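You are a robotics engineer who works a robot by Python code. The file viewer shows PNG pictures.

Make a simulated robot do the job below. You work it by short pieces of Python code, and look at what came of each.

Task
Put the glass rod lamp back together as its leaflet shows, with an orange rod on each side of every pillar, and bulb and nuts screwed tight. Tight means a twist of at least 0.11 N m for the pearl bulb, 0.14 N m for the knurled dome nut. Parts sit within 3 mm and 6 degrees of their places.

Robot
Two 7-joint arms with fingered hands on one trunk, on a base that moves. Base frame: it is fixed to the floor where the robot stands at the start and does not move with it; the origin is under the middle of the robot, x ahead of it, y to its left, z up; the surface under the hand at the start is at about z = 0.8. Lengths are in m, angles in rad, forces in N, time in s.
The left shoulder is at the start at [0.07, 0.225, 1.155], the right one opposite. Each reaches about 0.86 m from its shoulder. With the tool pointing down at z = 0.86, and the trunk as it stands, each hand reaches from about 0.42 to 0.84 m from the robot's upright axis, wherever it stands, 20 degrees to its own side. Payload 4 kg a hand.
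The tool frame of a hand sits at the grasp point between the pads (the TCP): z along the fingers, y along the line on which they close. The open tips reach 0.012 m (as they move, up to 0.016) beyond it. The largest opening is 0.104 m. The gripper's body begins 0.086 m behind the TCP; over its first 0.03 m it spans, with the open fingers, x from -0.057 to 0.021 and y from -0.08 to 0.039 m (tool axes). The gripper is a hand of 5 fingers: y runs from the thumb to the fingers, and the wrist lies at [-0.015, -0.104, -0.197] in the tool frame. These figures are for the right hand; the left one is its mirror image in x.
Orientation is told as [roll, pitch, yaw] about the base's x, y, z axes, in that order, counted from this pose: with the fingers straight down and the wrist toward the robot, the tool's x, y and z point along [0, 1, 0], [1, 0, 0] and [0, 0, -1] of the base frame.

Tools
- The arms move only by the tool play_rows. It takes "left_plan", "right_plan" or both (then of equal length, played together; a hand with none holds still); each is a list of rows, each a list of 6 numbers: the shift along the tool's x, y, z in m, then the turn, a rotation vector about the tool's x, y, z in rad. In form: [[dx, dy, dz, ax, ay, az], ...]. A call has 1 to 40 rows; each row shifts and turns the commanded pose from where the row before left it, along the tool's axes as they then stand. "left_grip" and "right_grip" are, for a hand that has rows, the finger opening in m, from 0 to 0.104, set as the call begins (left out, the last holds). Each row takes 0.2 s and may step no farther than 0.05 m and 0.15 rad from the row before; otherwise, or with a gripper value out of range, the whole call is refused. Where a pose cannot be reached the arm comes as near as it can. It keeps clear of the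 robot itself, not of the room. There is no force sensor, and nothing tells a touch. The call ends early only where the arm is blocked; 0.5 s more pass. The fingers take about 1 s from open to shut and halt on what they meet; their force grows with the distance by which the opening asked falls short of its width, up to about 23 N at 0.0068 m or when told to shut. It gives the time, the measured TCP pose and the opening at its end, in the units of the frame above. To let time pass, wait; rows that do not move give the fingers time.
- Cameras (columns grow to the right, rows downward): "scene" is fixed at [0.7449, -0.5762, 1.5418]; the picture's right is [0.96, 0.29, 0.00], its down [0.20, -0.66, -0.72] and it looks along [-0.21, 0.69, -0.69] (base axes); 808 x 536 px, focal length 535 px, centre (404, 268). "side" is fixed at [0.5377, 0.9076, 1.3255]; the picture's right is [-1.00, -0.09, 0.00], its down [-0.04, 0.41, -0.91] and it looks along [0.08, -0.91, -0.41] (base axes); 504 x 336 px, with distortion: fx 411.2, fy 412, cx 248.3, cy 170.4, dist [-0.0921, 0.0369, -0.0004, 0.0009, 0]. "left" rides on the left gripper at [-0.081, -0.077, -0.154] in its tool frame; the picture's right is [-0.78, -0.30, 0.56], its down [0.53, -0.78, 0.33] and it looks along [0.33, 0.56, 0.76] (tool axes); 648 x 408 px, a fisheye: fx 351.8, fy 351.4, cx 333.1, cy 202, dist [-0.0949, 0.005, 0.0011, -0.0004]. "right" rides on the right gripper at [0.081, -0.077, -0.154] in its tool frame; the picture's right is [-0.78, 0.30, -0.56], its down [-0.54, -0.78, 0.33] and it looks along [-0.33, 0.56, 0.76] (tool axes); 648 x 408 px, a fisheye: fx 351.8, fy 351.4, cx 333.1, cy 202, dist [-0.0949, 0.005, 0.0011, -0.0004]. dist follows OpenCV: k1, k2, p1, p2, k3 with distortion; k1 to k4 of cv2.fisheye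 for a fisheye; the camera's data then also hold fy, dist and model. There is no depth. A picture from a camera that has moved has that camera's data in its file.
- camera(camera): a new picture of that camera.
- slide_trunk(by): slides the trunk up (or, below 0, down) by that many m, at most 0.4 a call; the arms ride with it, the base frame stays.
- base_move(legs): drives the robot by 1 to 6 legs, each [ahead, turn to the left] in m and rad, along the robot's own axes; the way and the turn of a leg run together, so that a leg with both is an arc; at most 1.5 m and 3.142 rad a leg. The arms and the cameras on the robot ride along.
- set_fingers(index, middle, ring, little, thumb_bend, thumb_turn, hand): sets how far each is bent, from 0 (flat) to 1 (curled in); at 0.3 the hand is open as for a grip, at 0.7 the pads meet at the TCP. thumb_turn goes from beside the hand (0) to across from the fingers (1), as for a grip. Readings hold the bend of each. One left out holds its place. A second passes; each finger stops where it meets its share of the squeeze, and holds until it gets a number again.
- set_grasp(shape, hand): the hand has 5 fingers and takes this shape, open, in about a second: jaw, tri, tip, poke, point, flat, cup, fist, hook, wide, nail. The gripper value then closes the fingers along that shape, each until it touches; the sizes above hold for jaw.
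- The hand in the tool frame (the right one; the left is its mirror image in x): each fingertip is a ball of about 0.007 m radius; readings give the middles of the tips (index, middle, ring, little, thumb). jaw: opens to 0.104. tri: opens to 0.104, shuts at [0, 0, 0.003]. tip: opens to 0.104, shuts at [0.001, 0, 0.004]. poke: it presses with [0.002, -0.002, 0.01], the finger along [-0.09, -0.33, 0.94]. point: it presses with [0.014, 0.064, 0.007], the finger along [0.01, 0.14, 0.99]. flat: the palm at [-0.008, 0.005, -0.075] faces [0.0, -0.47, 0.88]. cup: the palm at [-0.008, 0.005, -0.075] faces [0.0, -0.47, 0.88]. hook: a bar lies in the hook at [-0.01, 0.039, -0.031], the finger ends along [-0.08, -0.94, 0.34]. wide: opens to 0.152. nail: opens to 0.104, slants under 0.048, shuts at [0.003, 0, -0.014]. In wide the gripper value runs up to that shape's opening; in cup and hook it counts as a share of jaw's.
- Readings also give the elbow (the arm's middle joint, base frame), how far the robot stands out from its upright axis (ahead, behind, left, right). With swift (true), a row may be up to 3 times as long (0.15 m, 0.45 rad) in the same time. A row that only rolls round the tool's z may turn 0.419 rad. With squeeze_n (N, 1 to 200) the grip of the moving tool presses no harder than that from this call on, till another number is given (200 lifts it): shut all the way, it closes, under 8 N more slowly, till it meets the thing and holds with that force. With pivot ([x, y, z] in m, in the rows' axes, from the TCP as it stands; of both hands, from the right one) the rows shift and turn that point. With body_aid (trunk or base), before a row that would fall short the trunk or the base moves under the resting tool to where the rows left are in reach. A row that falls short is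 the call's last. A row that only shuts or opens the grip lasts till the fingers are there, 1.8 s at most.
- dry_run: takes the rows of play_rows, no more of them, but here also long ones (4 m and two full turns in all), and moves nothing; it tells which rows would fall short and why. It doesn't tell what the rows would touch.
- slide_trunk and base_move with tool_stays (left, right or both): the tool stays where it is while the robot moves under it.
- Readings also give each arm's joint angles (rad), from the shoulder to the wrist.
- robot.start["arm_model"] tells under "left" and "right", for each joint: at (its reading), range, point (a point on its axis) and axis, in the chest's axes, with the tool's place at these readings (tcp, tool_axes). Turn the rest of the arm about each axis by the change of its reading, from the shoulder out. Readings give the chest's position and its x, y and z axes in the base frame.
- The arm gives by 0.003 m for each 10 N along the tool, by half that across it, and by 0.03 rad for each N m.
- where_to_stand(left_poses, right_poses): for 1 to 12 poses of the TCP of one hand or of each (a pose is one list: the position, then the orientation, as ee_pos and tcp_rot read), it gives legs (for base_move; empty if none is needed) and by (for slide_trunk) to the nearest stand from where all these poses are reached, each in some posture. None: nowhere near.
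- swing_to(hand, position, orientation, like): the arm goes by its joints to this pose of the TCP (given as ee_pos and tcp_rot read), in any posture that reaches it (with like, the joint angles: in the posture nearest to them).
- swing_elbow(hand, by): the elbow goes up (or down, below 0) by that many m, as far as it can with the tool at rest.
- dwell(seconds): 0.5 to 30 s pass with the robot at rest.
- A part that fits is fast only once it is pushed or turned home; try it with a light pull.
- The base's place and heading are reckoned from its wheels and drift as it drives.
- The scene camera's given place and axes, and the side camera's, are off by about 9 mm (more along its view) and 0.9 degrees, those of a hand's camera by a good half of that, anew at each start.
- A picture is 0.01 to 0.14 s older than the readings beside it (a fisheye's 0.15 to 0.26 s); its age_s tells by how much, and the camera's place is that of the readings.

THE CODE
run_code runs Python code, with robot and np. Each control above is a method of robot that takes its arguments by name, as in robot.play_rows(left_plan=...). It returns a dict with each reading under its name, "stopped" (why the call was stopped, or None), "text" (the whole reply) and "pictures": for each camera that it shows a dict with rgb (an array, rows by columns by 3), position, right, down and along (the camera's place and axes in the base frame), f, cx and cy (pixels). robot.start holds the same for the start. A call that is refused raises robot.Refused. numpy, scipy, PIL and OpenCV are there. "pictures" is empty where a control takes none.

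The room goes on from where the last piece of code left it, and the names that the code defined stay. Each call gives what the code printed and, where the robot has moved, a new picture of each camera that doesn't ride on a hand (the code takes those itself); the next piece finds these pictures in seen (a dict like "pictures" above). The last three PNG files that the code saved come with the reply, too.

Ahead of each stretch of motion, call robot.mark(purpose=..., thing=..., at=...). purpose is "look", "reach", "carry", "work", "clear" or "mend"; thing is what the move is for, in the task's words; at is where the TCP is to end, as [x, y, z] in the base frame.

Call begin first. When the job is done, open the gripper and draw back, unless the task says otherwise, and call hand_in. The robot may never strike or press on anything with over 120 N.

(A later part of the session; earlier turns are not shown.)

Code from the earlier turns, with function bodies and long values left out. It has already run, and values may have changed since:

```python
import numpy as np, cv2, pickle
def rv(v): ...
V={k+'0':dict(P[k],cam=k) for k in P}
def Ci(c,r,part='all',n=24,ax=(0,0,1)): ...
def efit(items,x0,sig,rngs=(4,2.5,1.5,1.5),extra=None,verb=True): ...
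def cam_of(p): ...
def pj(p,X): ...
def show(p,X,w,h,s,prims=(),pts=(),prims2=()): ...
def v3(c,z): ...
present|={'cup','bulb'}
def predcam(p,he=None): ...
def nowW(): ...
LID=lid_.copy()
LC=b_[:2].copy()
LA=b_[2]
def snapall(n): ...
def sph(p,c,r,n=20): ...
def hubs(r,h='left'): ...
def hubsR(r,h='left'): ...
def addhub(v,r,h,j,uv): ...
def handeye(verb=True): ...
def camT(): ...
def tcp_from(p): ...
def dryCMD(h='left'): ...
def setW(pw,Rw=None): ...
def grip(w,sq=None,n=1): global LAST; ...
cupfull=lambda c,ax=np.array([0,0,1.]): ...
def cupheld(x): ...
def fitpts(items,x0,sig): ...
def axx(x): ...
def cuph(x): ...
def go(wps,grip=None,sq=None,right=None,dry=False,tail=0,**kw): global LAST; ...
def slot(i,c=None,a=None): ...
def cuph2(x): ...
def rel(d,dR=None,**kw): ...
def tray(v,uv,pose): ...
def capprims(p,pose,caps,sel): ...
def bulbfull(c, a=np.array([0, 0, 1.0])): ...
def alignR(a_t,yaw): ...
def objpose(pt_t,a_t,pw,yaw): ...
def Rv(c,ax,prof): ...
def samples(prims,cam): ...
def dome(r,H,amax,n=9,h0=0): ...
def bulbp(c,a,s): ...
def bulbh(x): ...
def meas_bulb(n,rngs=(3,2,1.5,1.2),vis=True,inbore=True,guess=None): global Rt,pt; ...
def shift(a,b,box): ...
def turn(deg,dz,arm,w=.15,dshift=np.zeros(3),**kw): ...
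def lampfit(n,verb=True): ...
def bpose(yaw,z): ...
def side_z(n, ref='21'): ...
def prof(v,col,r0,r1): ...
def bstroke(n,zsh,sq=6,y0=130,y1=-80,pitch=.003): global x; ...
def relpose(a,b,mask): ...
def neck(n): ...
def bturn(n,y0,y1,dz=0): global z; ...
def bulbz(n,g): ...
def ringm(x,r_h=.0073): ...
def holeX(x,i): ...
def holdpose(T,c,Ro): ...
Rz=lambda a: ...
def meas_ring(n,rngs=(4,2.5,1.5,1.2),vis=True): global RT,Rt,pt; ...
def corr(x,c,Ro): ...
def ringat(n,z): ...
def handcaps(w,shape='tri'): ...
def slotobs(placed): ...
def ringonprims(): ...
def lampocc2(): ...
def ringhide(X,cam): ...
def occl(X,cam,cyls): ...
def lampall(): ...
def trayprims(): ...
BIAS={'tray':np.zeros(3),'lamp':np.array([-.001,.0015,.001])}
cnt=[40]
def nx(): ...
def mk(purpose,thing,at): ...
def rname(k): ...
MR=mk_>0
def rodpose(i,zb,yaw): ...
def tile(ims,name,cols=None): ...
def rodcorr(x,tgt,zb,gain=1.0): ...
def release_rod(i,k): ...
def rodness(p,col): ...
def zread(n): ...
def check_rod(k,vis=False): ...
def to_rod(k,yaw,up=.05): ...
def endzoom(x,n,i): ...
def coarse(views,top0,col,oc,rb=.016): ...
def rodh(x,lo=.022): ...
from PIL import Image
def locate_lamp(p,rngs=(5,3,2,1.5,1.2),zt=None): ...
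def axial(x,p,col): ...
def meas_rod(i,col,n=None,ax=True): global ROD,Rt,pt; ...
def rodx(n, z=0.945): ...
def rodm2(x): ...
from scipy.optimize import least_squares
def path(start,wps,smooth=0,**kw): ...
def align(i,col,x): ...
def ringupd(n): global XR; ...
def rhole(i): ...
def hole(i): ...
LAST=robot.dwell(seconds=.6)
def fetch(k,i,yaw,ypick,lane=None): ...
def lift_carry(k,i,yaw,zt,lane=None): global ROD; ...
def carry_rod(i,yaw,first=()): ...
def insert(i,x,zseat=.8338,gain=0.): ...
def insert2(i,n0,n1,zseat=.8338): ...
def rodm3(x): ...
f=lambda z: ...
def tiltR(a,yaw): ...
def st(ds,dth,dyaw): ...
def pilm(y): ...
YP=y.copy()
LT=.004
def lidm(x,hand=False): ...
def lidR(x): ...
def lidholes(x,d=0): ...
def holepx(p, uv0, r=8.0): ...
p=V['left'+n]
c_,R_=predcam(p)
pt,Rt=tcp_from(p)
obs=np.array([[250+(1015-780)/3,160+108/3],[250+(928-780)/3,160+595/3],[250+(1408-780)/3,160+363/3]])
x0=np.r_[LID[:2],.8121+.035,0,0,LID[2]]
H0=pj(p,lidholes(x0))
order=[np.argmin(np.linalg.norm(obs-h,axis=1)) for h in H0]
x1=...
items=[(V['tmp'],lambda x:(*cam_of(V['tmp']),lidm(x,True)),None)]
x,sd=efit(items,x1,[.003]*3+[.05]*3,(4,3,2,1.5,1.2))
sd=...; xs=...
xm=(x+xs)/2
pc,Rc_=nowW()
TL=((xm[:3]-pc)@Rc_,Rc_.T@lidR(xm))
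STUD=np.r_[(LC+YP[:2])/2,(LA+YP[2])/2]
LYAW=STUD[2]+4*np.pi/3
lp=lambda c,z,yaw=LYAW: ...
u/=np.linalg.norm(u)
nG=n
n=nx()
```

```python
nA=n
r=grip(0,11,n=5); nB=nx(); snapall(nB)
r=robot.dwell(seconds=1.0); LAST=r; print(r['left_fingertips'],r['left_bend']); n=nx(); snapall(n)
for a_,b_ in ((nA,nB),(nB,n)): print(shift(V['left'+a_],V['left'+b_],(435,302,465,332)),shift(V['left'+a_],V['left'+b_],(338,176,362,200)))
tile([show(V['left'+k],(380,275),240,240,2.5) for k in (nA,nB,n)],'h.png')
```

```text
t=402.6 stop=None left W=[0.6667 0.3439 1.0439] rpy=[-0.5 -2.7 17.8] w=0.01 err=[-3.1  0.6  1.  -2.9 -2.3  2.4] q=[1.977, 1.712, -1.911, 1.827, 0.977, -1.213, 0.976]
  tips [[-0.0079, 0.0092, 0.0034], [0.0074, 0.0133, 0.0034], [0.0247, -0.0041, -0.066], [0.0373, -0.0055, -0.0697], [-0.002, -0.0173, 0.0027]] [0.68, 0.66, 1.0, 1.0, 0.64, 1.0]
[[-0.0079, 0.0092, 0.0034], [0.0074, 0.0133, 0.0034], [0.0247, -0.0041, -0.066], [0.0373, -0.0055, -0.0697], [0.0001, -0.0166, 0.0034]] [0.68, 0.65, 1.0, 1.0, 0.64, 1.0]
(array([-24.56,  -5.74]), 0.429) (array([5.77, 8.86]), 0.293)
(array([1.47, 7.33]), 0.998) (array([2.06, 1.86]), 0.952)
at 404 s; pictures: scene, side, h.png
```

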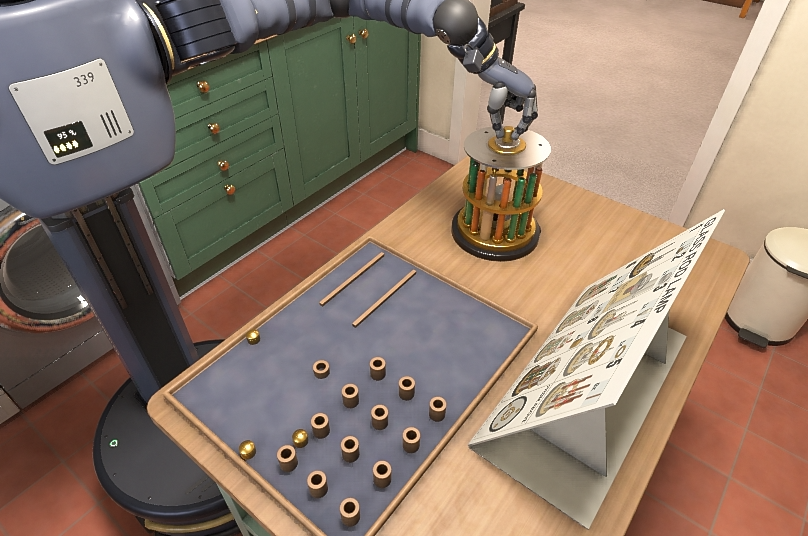

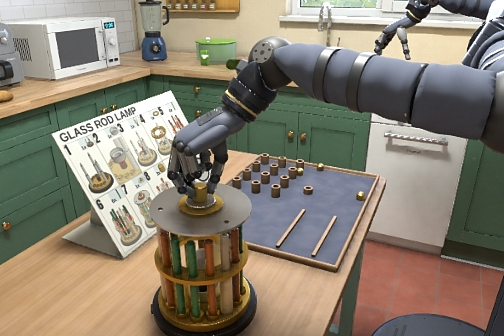

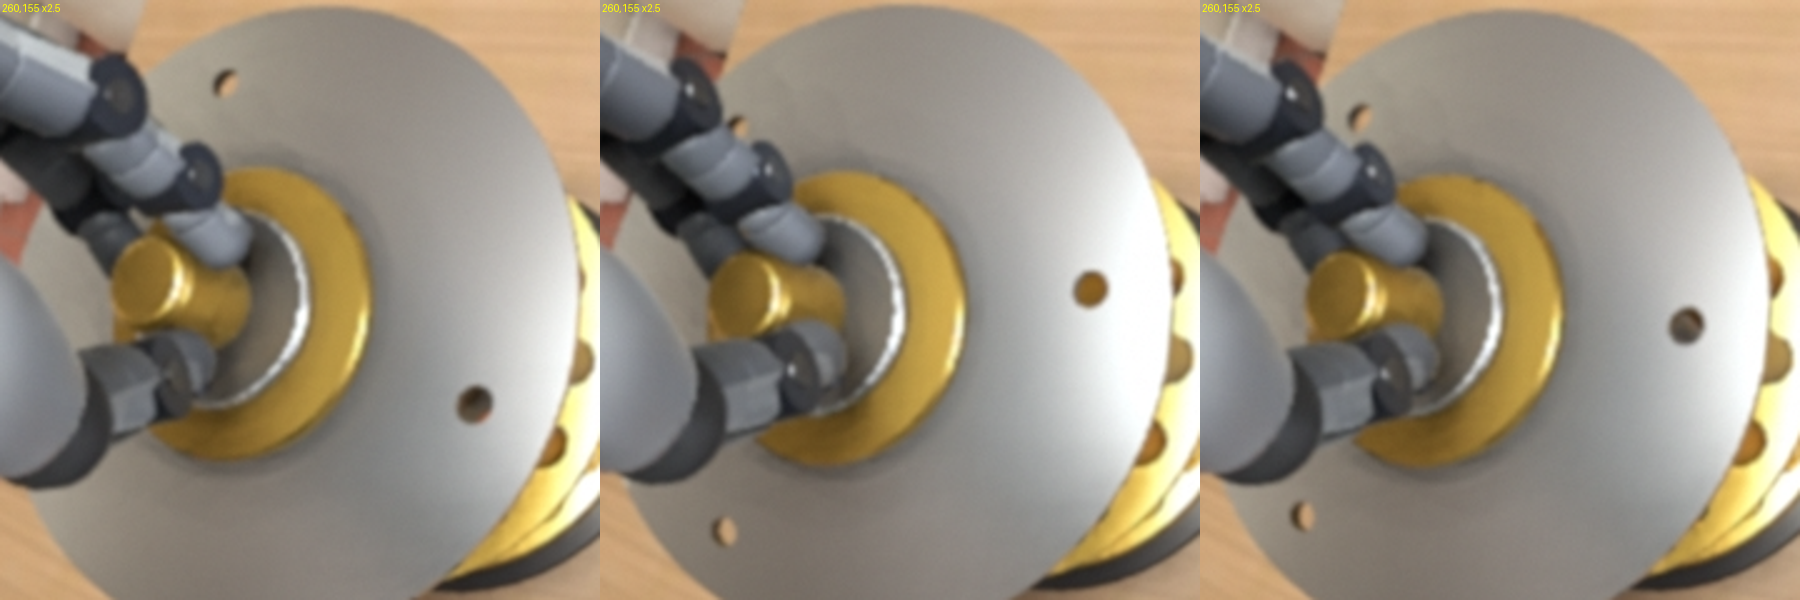

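```python
def nearhole(p,guess,R=30):
    g=p['rgb'].astype(np.float32); x0,y0=int(guess[0])-R,int(guess[1])-R; sub=g[y0:y0+2*R,x0:x0+2*R]
    bg=cv2.medianBlur(sub.astype(np.uint8),31).astype(np.float32); d=np.linalg.norm(sub-bg,axis=2); d=cv2.GaussianBlur(d,(0,0),.7)
    m=(d>.35*d.max()).astype(np.uint8); nl,lab,stt,cen=cv2.connectedComponentsWithStats(m); j=1+np.argmax(stt[1:,4]); return cen[j]+[x0+.5,y0+.5]
print(nearhole(V['left'+n],(454,285),24))
for dt in (1.5,.5,.5):
    LAST=robot.dwell(seconds=dt); n=nx(); snapall(n); print(LAST['clock'],nearhole(V['left'+n],(454,285),24),LAST['left_fingertips'])
tile([show(V['left'+str(cnt[0]-k)],(380,275),240,240,2.5) for k in (2,1,0)],'h.png')
```

```text
[454.9727 285.3909]
405.1 [455.0153 284.3344] [[-0.0085, 0.0091, 0.0047], [0.0091, 0.0131, 0.0037], [0.0247, -0.0041, -0.066], [0.0373, -0.0055, -0.0697], [0.0001, -0.0166, 0.0034]]
405.6 [454.9658 284.9783] [[-0.0089, 0.0085, 0.0038], [0.0073, 0.014, 0.0037], [0.0247, -0.0041, -0.066], [0.0373, -0.0055, -0.0697], [0.001, -0.0171, 0.003]]
406.1 [453.3736 294.092 ] [[-0.0089, 0.0085, 0.0038], [0.0073, 0.014, 0.0037], [0.0247, -0.0041, -0.066], [0.0373, -0.0055, -0.0697], [0.001, -0.0171, 0.003]]
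at 406 s; pictures: scene, side, h.png
```

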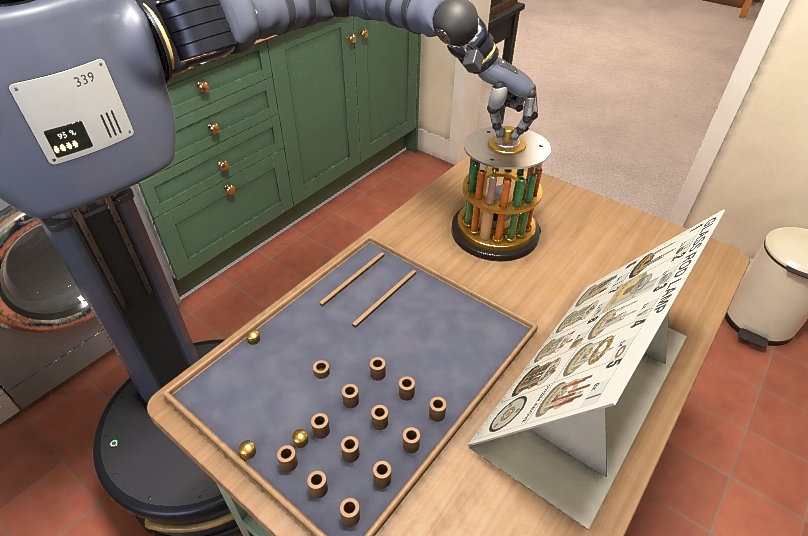

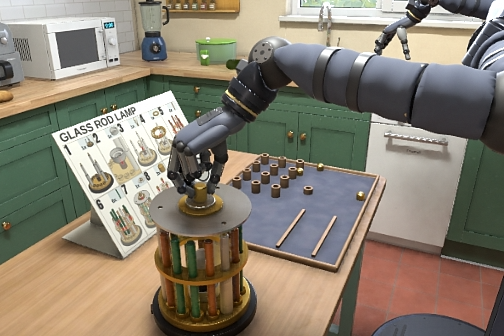

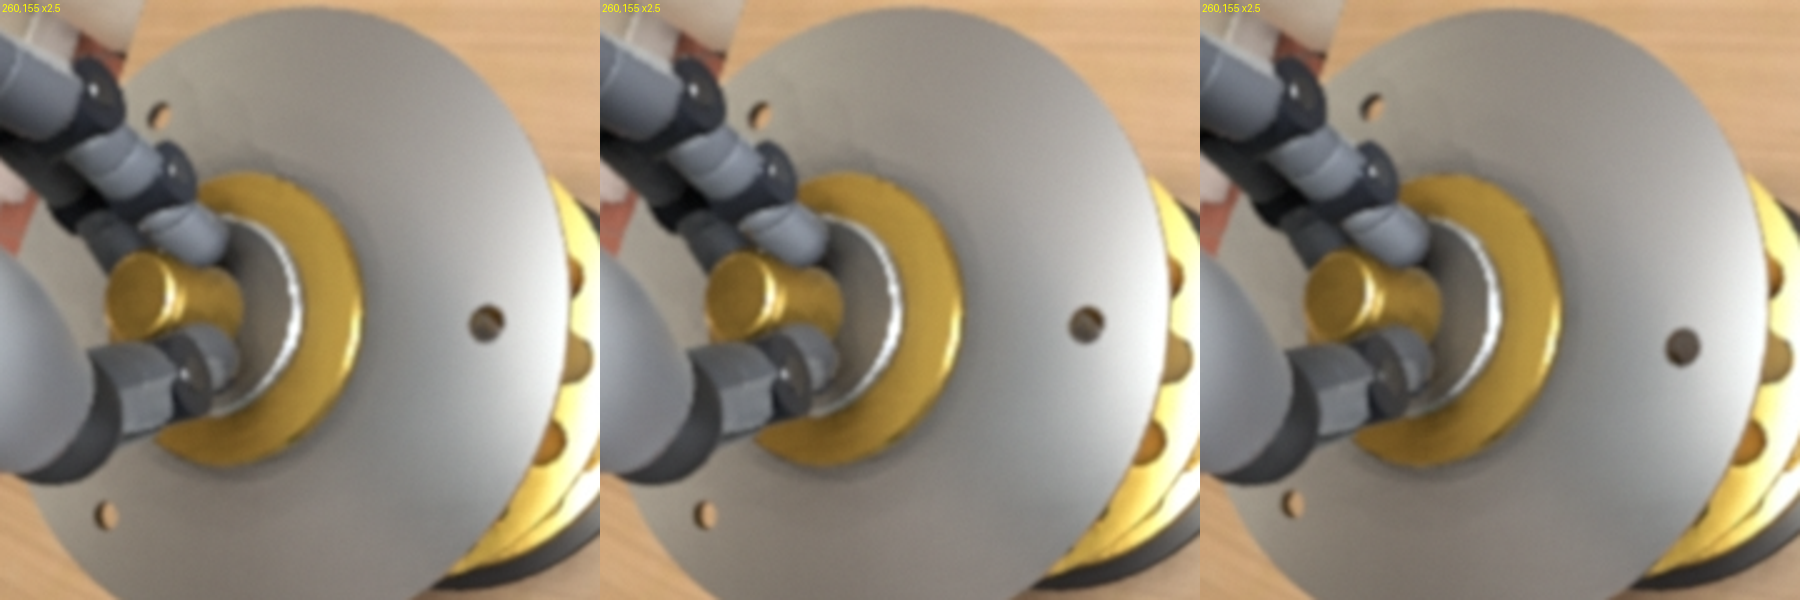

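```python
for dt in (.5,.5,.5,.6,.7,.5):
    LAST=robot.dwell(seconds=dt); n=nx(); snapall(n); print(LAST['clock'],np.round(nearhole(V['left'+n],(454,290),24),1),np.array(LAST['left_fingertips'])[[0,1,4]].ravel(),LAST['left_gripper_width'])
tile([show(V['left'+str(cnt[0]-k)],(380,275),240,240,2.5) for k in (2,1,0)],'h.png')
```

```text
406.6 [454.1 291.5] [-0.0089  0.0092  0.0044  0.0077  0.0133  0.0043  0.0009 -0.0166  0.0022] 0.0102
407.1 [454.3 290.3] [-0.0089  0.0092  0.0044  0.0077  0.0133  0.0043  0.0009 -0.0166  0.0022] 0.0102
407.7 [454.3 290.3] [-0.0089  0.0092  0.0044  0.0077  0.0133  0.0043  0.0009 -0.0166  0.0022] 0.0102
408.3 [454.3 290.4] [-0.0089  0.0092  0.0044  0.0077  0.0133  0.0043  0.0009 -0.0166  0.0022] 0.0102
409.0 [454.9 286.3] [-0.0082  0.0102  0.0031  0.0077  0.0133  0.0043  0.0009 -0.0166  0.0022] 0.0103
409.5 [454.9 286.3] [-0.0082  0.0102  0.0031  0.0077  0.0133  0.0043  0.0009 -0.0166  0.0022] 0.0103
at 409 s; pictures: scene, side, h.png
```

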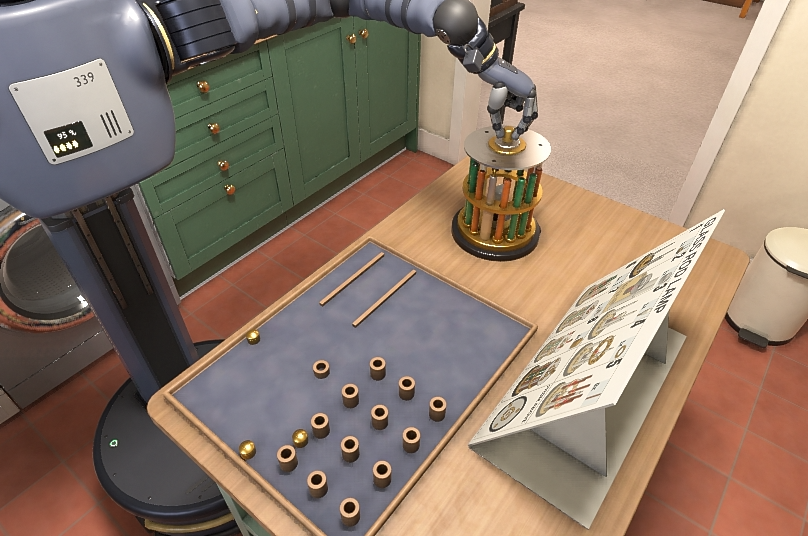

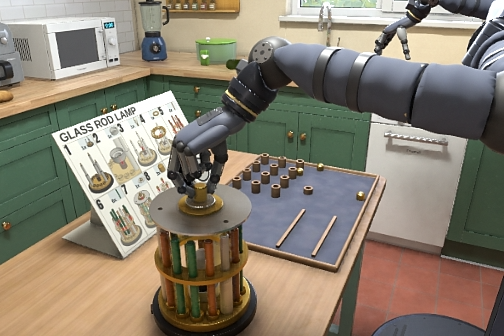

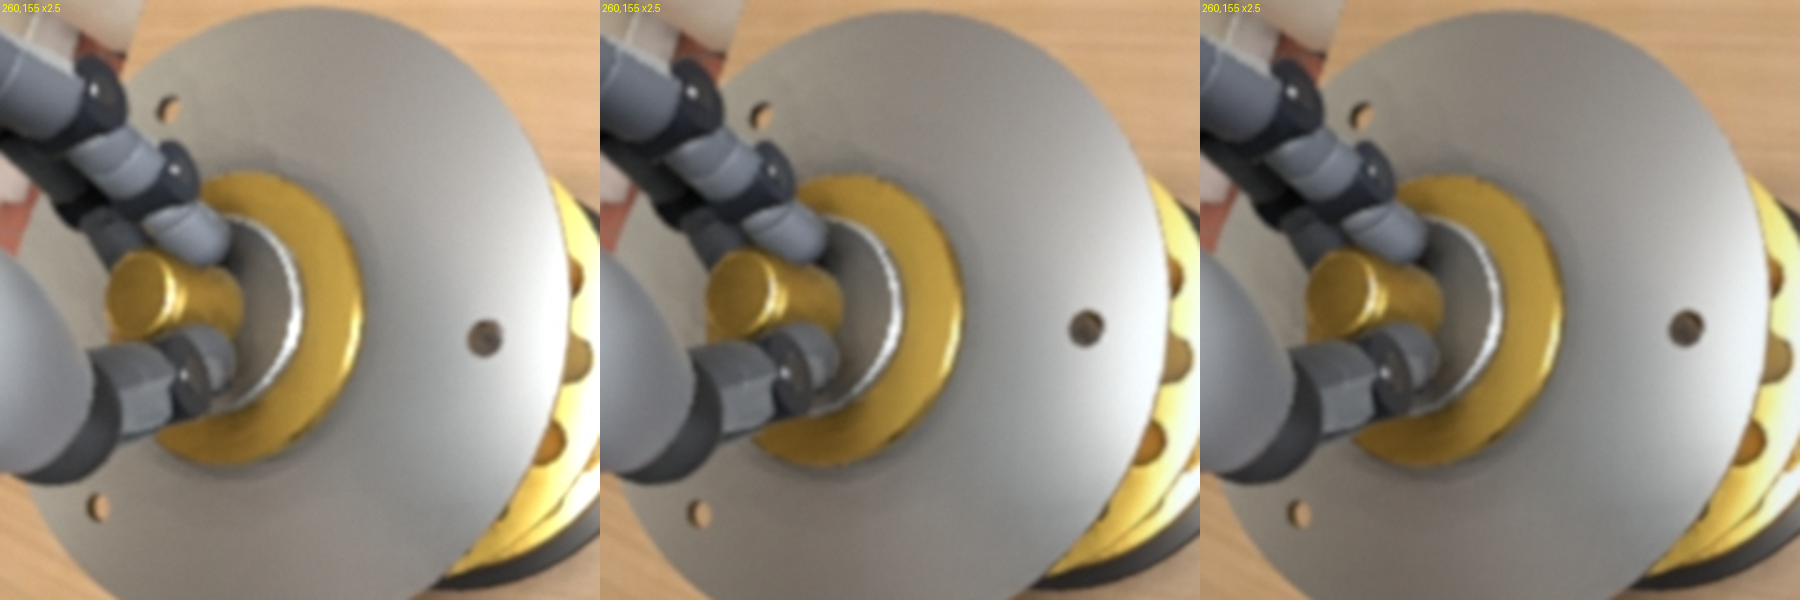

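```python
STUDS=np.array([v3(STUD[:2]+.064*np.array([np.cos(LYAW+k*2*np.pi/3),np.sin(LYAW+k*2*np.pi/3)]),1.001) for k in range(3)])
def spot(p,uv,rx=5,ry=4):
    g=p['rgb'].astype(np.float32); x0,y0=int(uv[0])-rx,int(uv[1])-ry; sub=g[y0:y0+2*ry+1,x0:x0+2*rx+1]
    yy,xx=np.mgrid[:2*ry+1,:2*rx+1]; A=np.c_[np.ones(xx.size),xx.ravel(),yy.ravel()]; edge=((xx==0)|(yy==0)|(xx==2*rx)|(yy==2*ry)).ravel()
    co=np.linalg.lstsq(A[edge],sub.reshape(-1,3)[edge],rcond=None)[0]; res=sub.reshape(-1,3)-A@co; d=np.linalg.norm(res,axis=1); noise=np.sqrt((d[edge]**2).mean())
    w=np.maximum(d-max(2*noise,.25*d.max()),0)
    if d.max()<5*noise or w.sum()==0: return None
    return np.array([(w*xx.ravel()).sum(),(w*yy.ravel()).sum()])/w.sum()+[x0+.5,y0+.5]
def lidfit(n,x0,vis=True,lt=None):
    global LT
    p=V['left'+n]; p['mask']=MR; c0,Rc=predcam(p); p['W']=(c0,Rc)
    # yaw start from the near hole in the hand picture
    uv=nearhole(p,(454,290),26); ys=x0[5]+np.radians(np.arange(-14,14,.25)); 
    x0=x0.copy(); pt0,Rt0=tcp_from(p)
    x0[5]=min(ys,key=lambda y:np.linalg.norm(pj(p,lidholes(np.r_[x0[:5],y]))-uv,axis=1).min())
    fx=lambda v:(V[v+n],(lambda y,q=V[v+n]:(*cam_of(q),lidm(y[:6]))),None)
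    y,sd=efit([fx('side'),fx('scene')],x0,[.003]*3+[.05,.05,.0001],(4,3,2,1.5,1.2),verb=False); xs=y.copy()
    base=[Ci(v3(LC,.803),.0944,'near',24),Ci(v3(LC,.8182),.082,'near',16)]
    hand=(p,lambda y:(c0+y[6:9],rv(y[9:12])@Rc,lidm(y[:6],True)),None)
    y,sd=efit([fx('side'),fx('scene'),hand],np.r_[y,np.zeros(6)],[.001]*3+[.01,.01,.03]+[.002]*3+[.003]*3,(5,3,2,1.5,1.2),verb=True)
    p['W']=(c0+y[6:9],rv(y[9:12])@Rc); x=y[:6].copy(); dy=[]
    for v in ('scene','side'):
        q=V[v+n]
        for k,h in enumerate(lidholes(x)):
            u0=pj(q,h[None])[0]; s_=spot(q,u0)
            if s_ is None: continue
            J=(pj(q,lidholes(x+[0,0,0,0,0,.01])[k][None])[0]-u0)/.01; dy.append((v,k,np.round(s_-u0,2),round(np.degrees((s_-u0)@J/(J@J)),2)))
    e=lidholes(x,LT)-STUDS
    print('lid-stud',np.round(1000*(x[:2]-STUD[:2]),1),'fixed only',np.round(1000*(xs[:2]-STUD[:2]),1),'z',round(x[2],4),'tilt/yaw',np.round(np.degrees(x[3:]-[0,0,LYAW]),2),'cam',np.round(1000*y[6:],1)); print(' holes-studs',np.round(1000*e,1).tolist()); print(' spots',dy)
    if vis:
        pr=lidm(x,True); s2=[Ci(v3(s,x[2]),.0025,'all',8) for s in STUDS]
        tile([show(V['scene'+n],v3(LC,x[2]),96,60,9,pr,prims2=s2),show(V['side'+n],v3(LC,x[2]),110,68,8,pr,prims2=s2),show(p,(385,280),260,250,3,pr,prims2=s2+base)],'h.png',2)
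    return x
LT=.003
xl=lidfit(n,np.r_[STUD[:2],1.015,0,0,LYAW])
```

```text
fit [(79, 0.18), (72, 0.19), (39, 0.17)]
lid-stud [-4.4  3.9] fixed only [-4.4  3.8] z 1.0131 tilt/yaw [-0.88 -1.97 -6.14] cam [-1.1 -0.1 -1.2  0.6  0.5  0.7]
 holes-studs [[0.7, 8.6, 7.0], [-10.9, 5.7, 9.4], [-2.6, -2.8, 11.1]]
 spots [('scene', 2, array([-0.34, -2.  ]), np.float64(6.81)), ('side', 2, array([-0.51,  1.9 ]), np.float64(5.51))]
at 409 s; pictures: h.png
```

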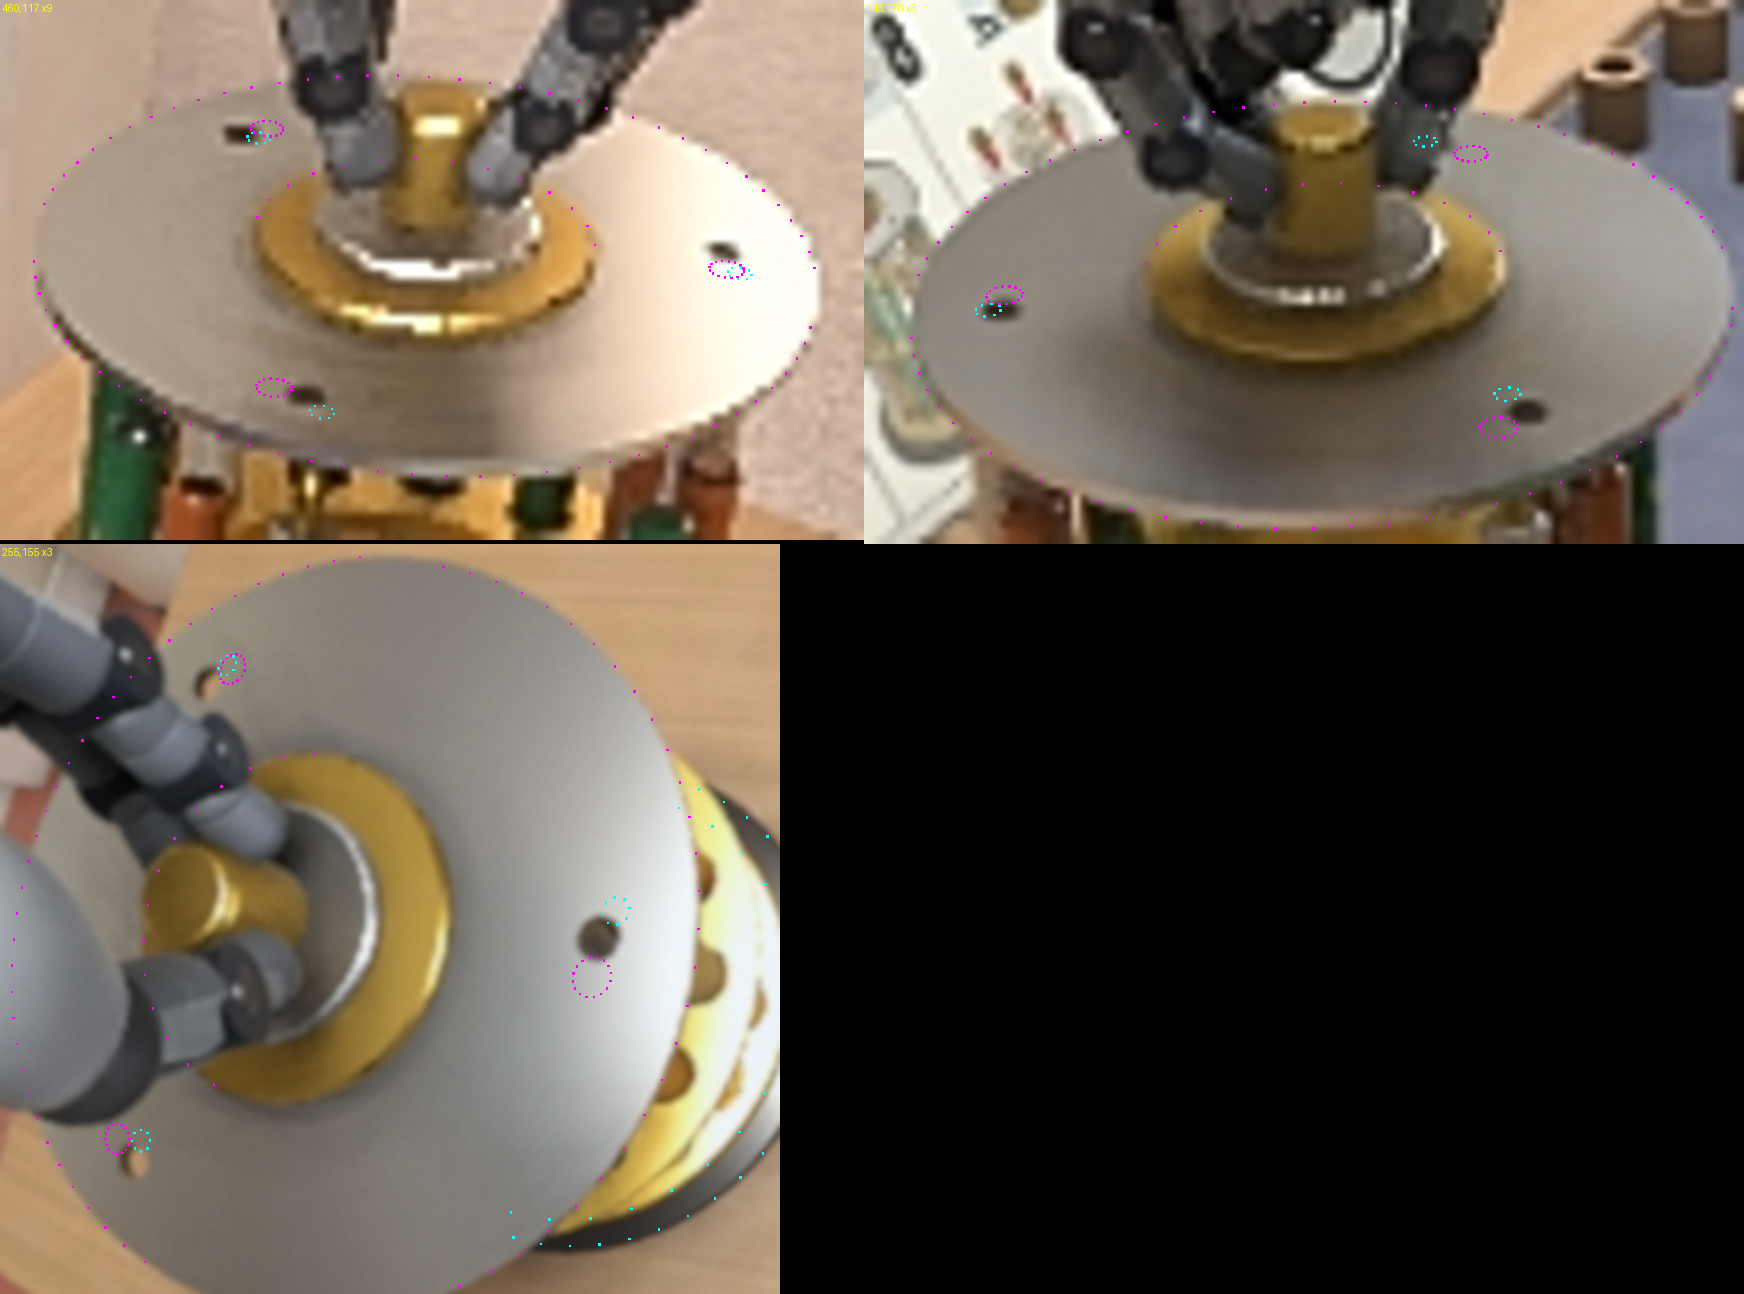

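```python
def lidfit(n,x0,vis=True):
    p=V['left'+n]; p['mask']=MR; c0,Rc=predcam(p); p['W']=(c0,Rc)
    fx=lambda v:(V[v+n],(lambda y,q=V[v+n]:(*cam_of(q),lidm(y[:6]))),None)
    y,sd=efit([fx('side'),fx('scene')],x0,[.003]*3+[.05,.05,.0001],(4,3,2,1.5,1.2),verb=False); xs=y.copy()
    base=[Ci(v3(LC,.803),.0944,'near',24),Ci(v3(LC,.8182),.082,'near',16)]
    h0=(p,lambda y:(c0+y[6:9],rv(y[9:12])@Rc,lidm(y[:6])),None)
    y,sd=efit([fx('side'),fx('scene'),h0],np.r_[y,np.zeros(6)],[.001]*3+[.01,.01,.0001]+[.002]*3+[.003]*3,(5,3,2,1.5),verb=False)
    p['W']=(c0+y[6:9],rv(y[9:12])@Rc); uv=nearhole(p,(454,290),26); ys=y[5]+np.radians(np.arange(-14,14,.1))
    y[5]=min(ys,key=lambda a:np.linalg.norm(pj(p,lidholes(np.r_[y[:5],a]))-uv,axis=1).min())
    hand=(p,lambda y:(c0+y[6:9],rv(y[9:12])@Rc,lidm(y[:6],True)),None)
    y,sd=efit([fx('side'),fx('scene'),hand],y,[.001]*3+[.01,.01,.03]+[.002]*3+[.002]*3,(2,1.5,1.2),verb=True)
    p['W']=(c0+y[6:9],rv(y[9:12])@Rc); x=y[:6].copy(); dy=[]; JJ=0; Jr=0
    for v in ('scene','side'):
        q=V[v+n]
        for k,h in enumerate(lidholes(x)):
            u0=pj(q,h[None])[0]; s_=spot(q,u0)
            if s_ is None: continue
            J=(pj(q,lidholes(x+[0,0,0,0,0,.01])[k][None])[0]-u0)/.01; dy.append((v,k,np.round(s_-u0,2).tolist())); JJ+=J@J; Jr+=(s_-u0)@J
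    e=lidholes(x,LT)-STUDS
    print('lid-stud',np.round(1000*(x[:2]-STUD[:2]),1),'fixed only',np.round(1000*(xs[:2]-STUD[:2]),1),'z',round(x[2],4),'tilt/yaw',np.round(np.degrees(x[3:]-[0,0,LYAW]),2),'cam',np.round(1000*y[6:],1)); print(' holes-studs',np.round(1000*e,1).tolist()); print(' spots',dy,'yaw adj',np.round(np.degrees(Jr/max(JJ,1e-9)),2))
    if vis:
        pr=lidm(x,True); s2=[Ci(v3(s,x[2]),.0025,'all',8) for s in STUDS]
        tile([show(V['scene'+n],v3(LC,x[2]),96,60,9,pr,prims2=s2),show(V['side'+n],v3(LC,x[2]),110,68,8,pr,prims2=s2),show(p,(385,280),260,250,3,pr,prims2=s2+base)],'h.png',2)
    return x
xl=lidfit(n,np.r_[xl[:5],LYAW])
```

```text
fit [(82, 0.18), (72, 0.19), (51, 0.21)]
lid-stud [-4.4  3.8] fixed only [-4.4  3.8] z 1.0132 tilt/yaw [-0.91 -1.97  0.14] cam [-1.2 -0.3 -1.5  1.7 -0.1  0.4]
 holes-studs [[-4.4, 3.7, 6.9], [-4.2, 3.8, 9.7], [-4.4, 4.0, 11.0]]
 spots [('scene', 0, [-0.01, -0.21]), ('scene', 1, [-0.25, 0.15]), ('scene', 2, [0.17, -0.17]), ('side', 0, [-0.17, -0.48]), ('side', 2, [-0.43, -0.3])] yaw adj -0.17
at 409 s; pictures: h.png
```

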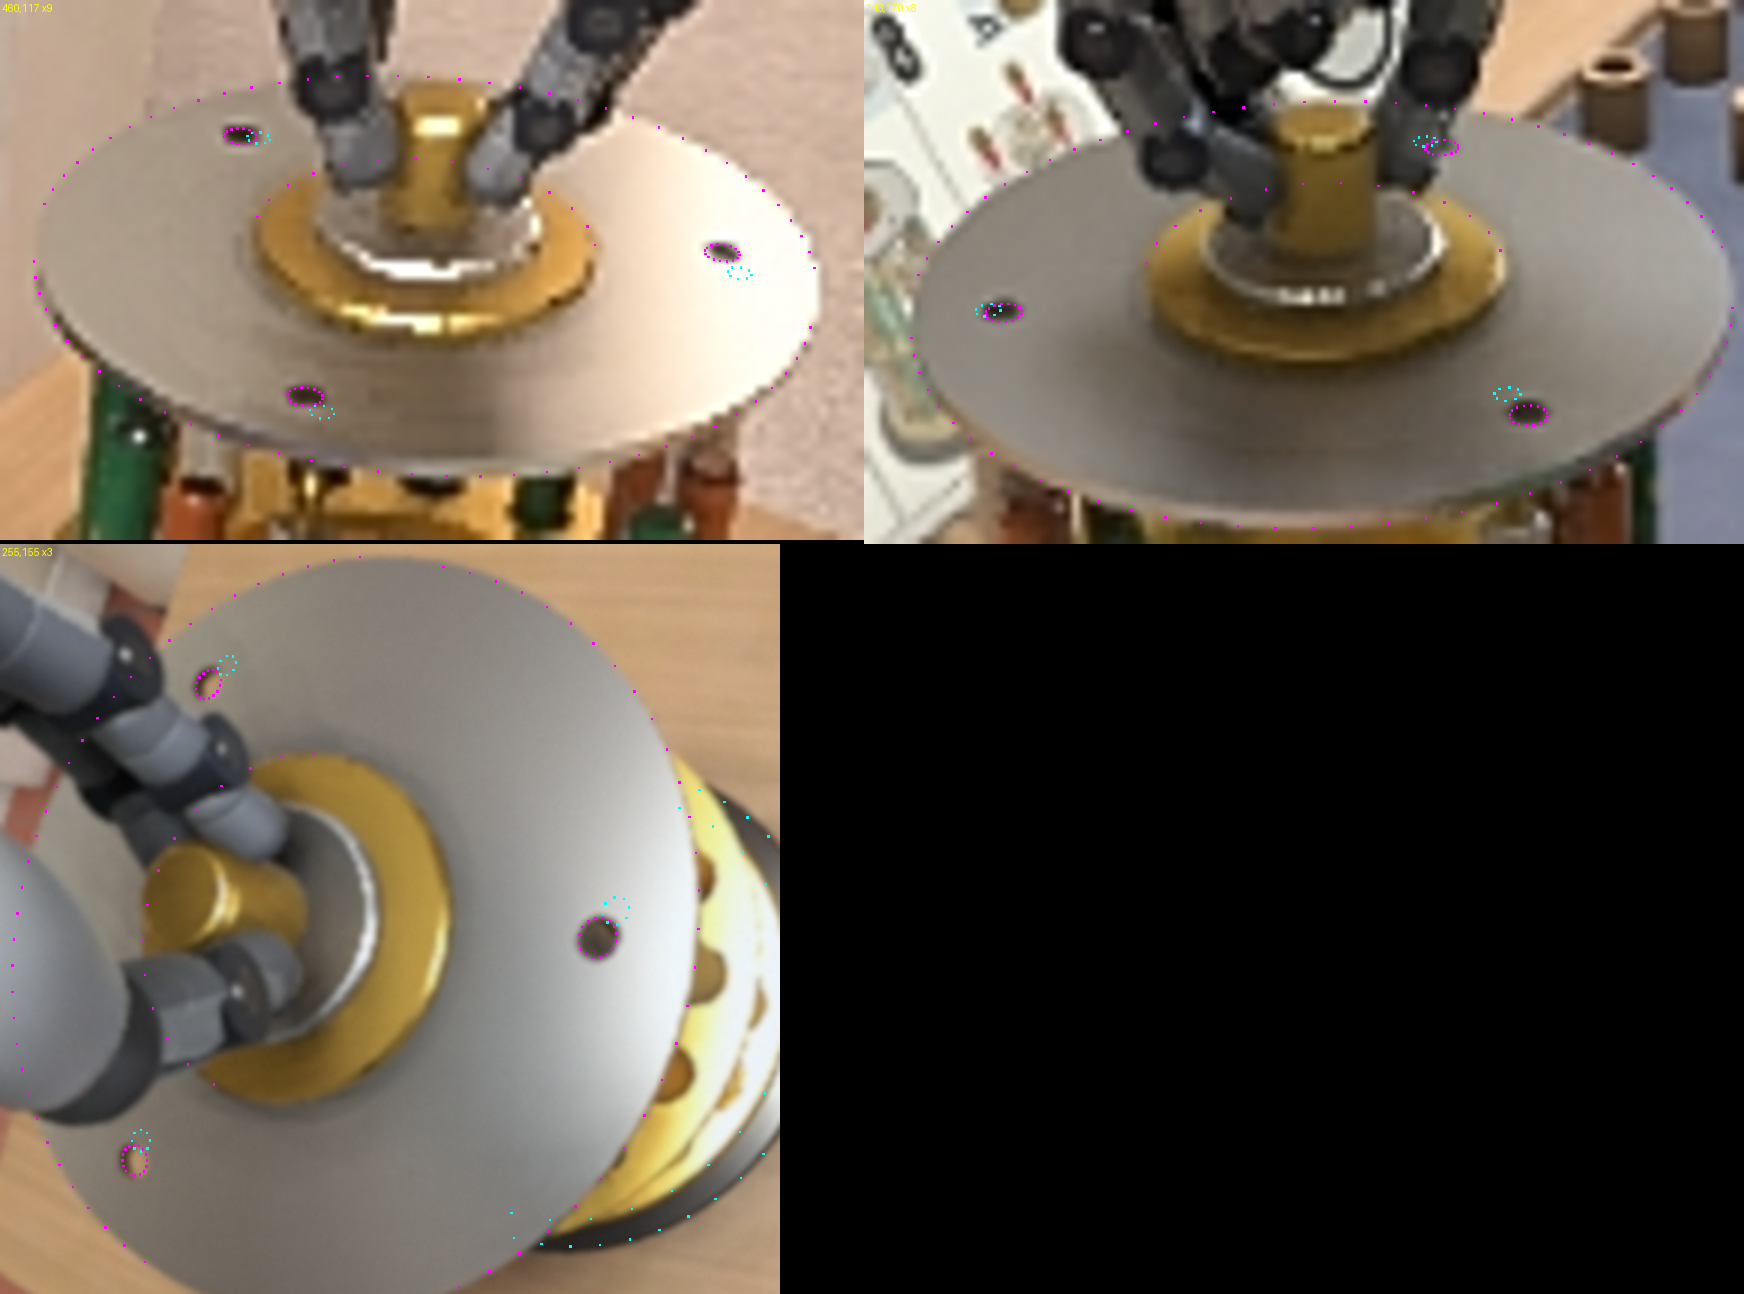

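```python
def lidcorr(x,z,tilt=1.,yaw=1.):
    pc,Rc_=nowW(); dR=rv([0,0,(LYAW-x[5])*yaw])@rv(-np.r_[x[3:5],0]*tilt); pa=pc+BIAS['lamp']
    return v3(STUD[:2],z)+dR@(pa-x[:3])-BIAS['lamp'],dR@Rc_
go([lidcorr(xl,1.0082)],n=4,tail=2); n=nx(); snapall(n)
xl=lidfit(n,np.r_[STUD[:2],1.008,0,0,LYAW])
```

```text
t=410.7 stop=None left W=[0.6725 0.3394 1.04  ] rpy=[ 0.9 -1.1 17.8] w=0.0113 err=[-2.7  0.5  2.2 -3.2 -3.4  5.8] q=[1.962, 1.667, -1.918, 1.792, 0.995, -1.229, 0.977]
  fit [(80, 0.16), (75, 0.28), (51, 0.25)]
lid-stud [-0.1 -1. ] fixed only [-0.1 -0.9] z 1.0087 tilt/yaw [-0.9   0.25 -1.66] cam [-1.6 -1.   0.1  2.3 -1.9  0.4]
 holes-studs [[1.1, 0.3, 4.2], [-1.9, -0.6, 5.7], [0.4, -2.8, 4.1]]
 spots [('scene', 0, [-0.07, -0.42]), ('scene', 1, [0.13, -0.3]), ('scene', 2, [0.26, -0.47]), ('side', 0, [0.42, -0.53]), ('side', 2, [-0.23, -0.17])] yaw adj 0.37
at 411 s; pictures: scene, side, h.png
```

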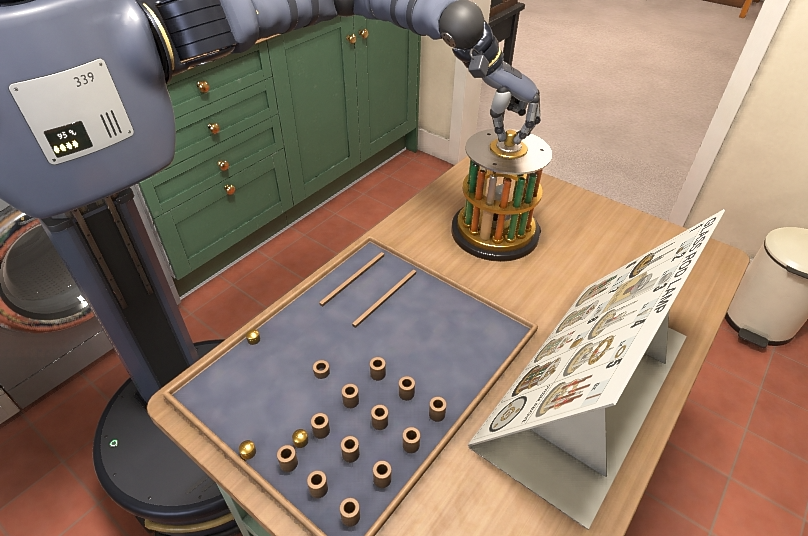

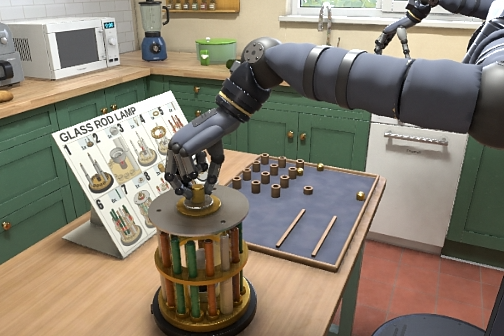

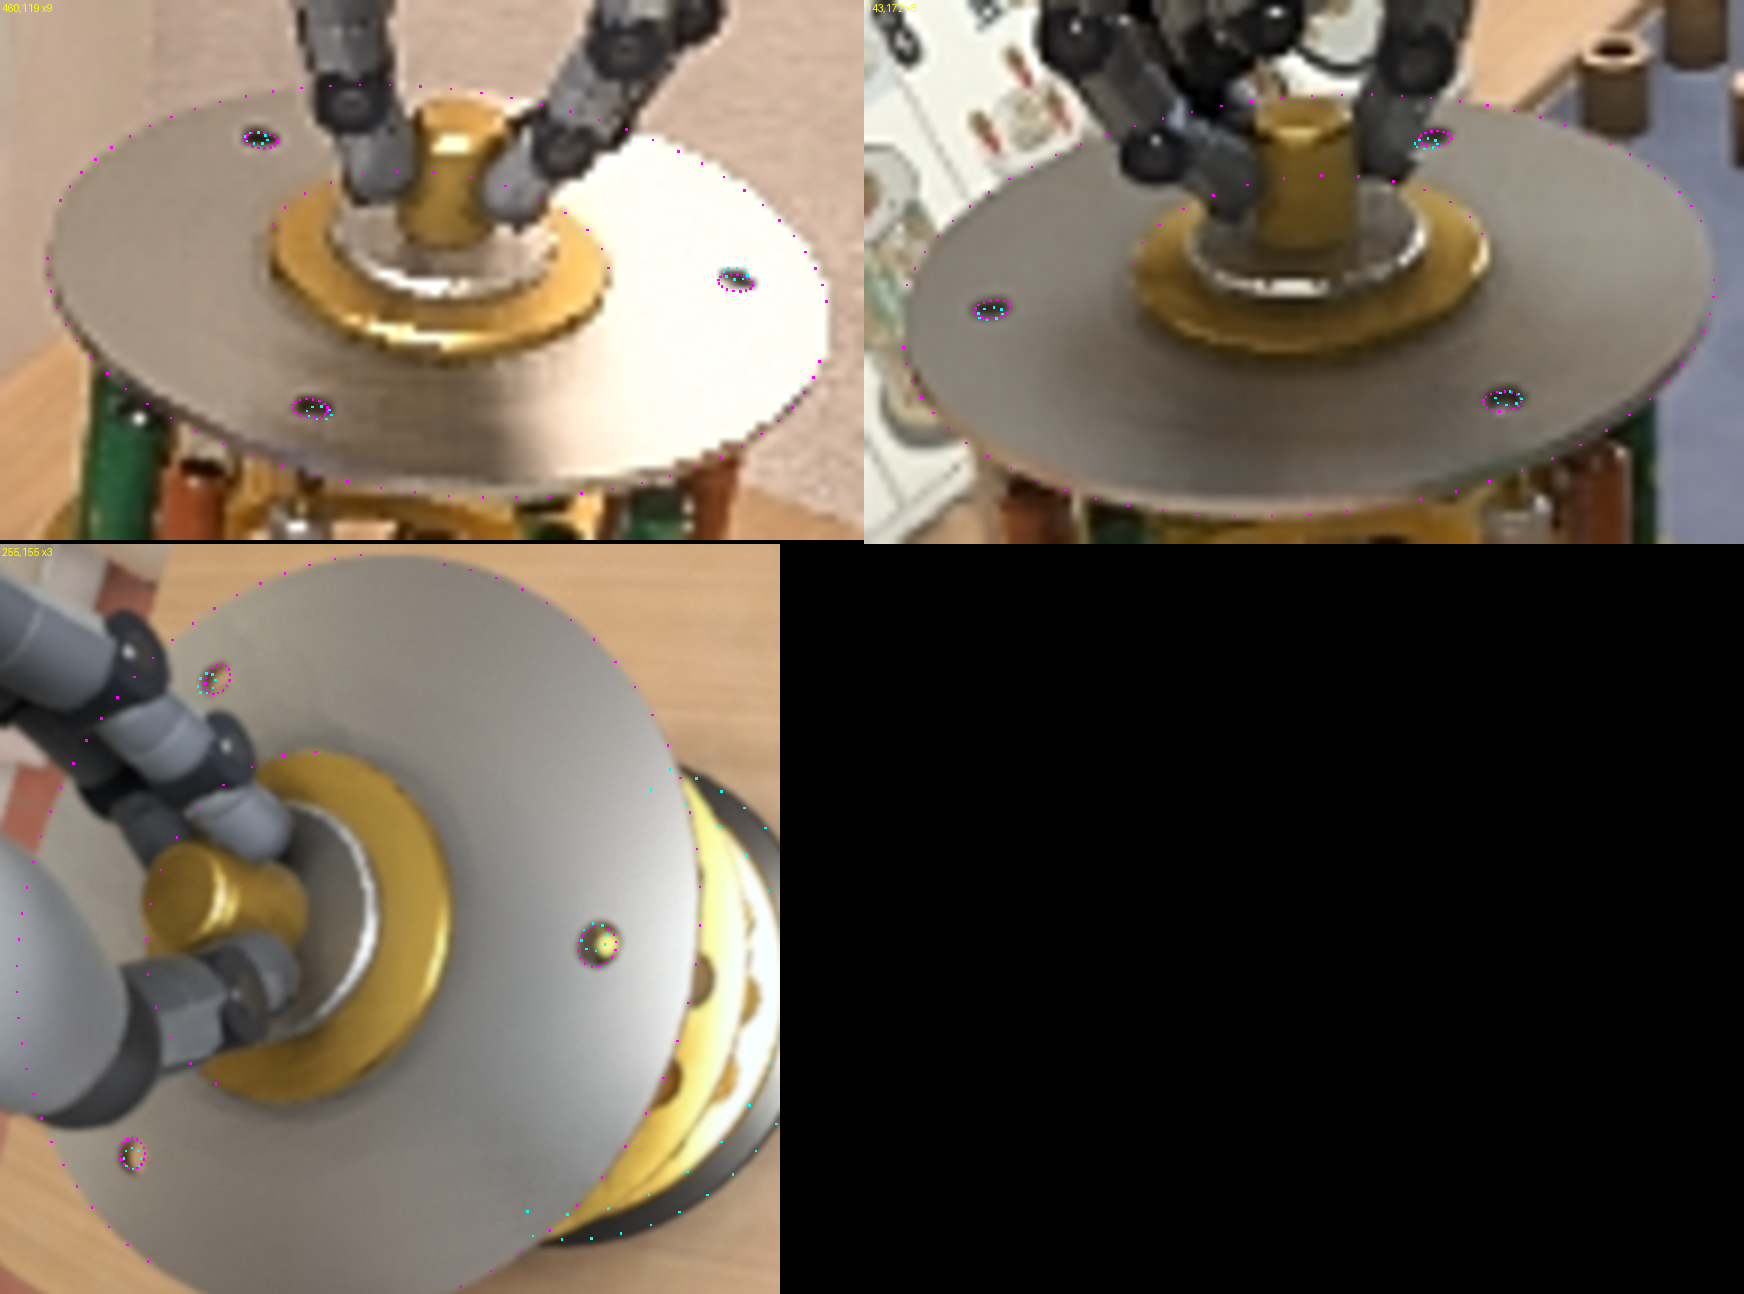

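```python
xl[5]+=np.radians(.25)
go([(*lidcorr(xl,1.007,.5),.003),(*lidcorr(xl,1.0015,.5),.003)],ease=False,tail=2); n=nx(); snapall(n)
xl=lidfit(n,np.r_[STUD[:2],1.002,0,0,LYAW])
```

```text
t=411.8 stop=None left W=[0.6731 0.3411 1.0337] rpy=[ 1.5 -1.2 18.9] w=0.0113 err=[-2.2  1.2  3.1 -1.3  0.8  0.4] q=[1.948, 1.658, -1.929, 1.789, 0.976, -1.227, 1.012]
  fit [(76, 0.14), (75, 0.26), (50, 0.24)]
lid-stud [0.6 0.7] fixed only [0.6 0.7] z 1.0018 tilt/yaw [-0.38  0.23  0.06] cam [-0.5 -1.4  1.1  2.8 -1.9 -0. ]
 holes-studs [[0.5, 0.6, -2.3], [0.6, 0.6, -1.7], [0.5, 0.7, -2.6]]
 spots [('scene', 0, [0.28, -0.59]), ('scene', 1, [-0.12, -0.29]), ('scene', 2, [0.62, -0.24]), ('side', 0, [-0.36, -0.46]), ('side', 2, [-0.83, -0.47])] yaw adj -0.49
at 412 s; pictures: scene, side, h.png
```

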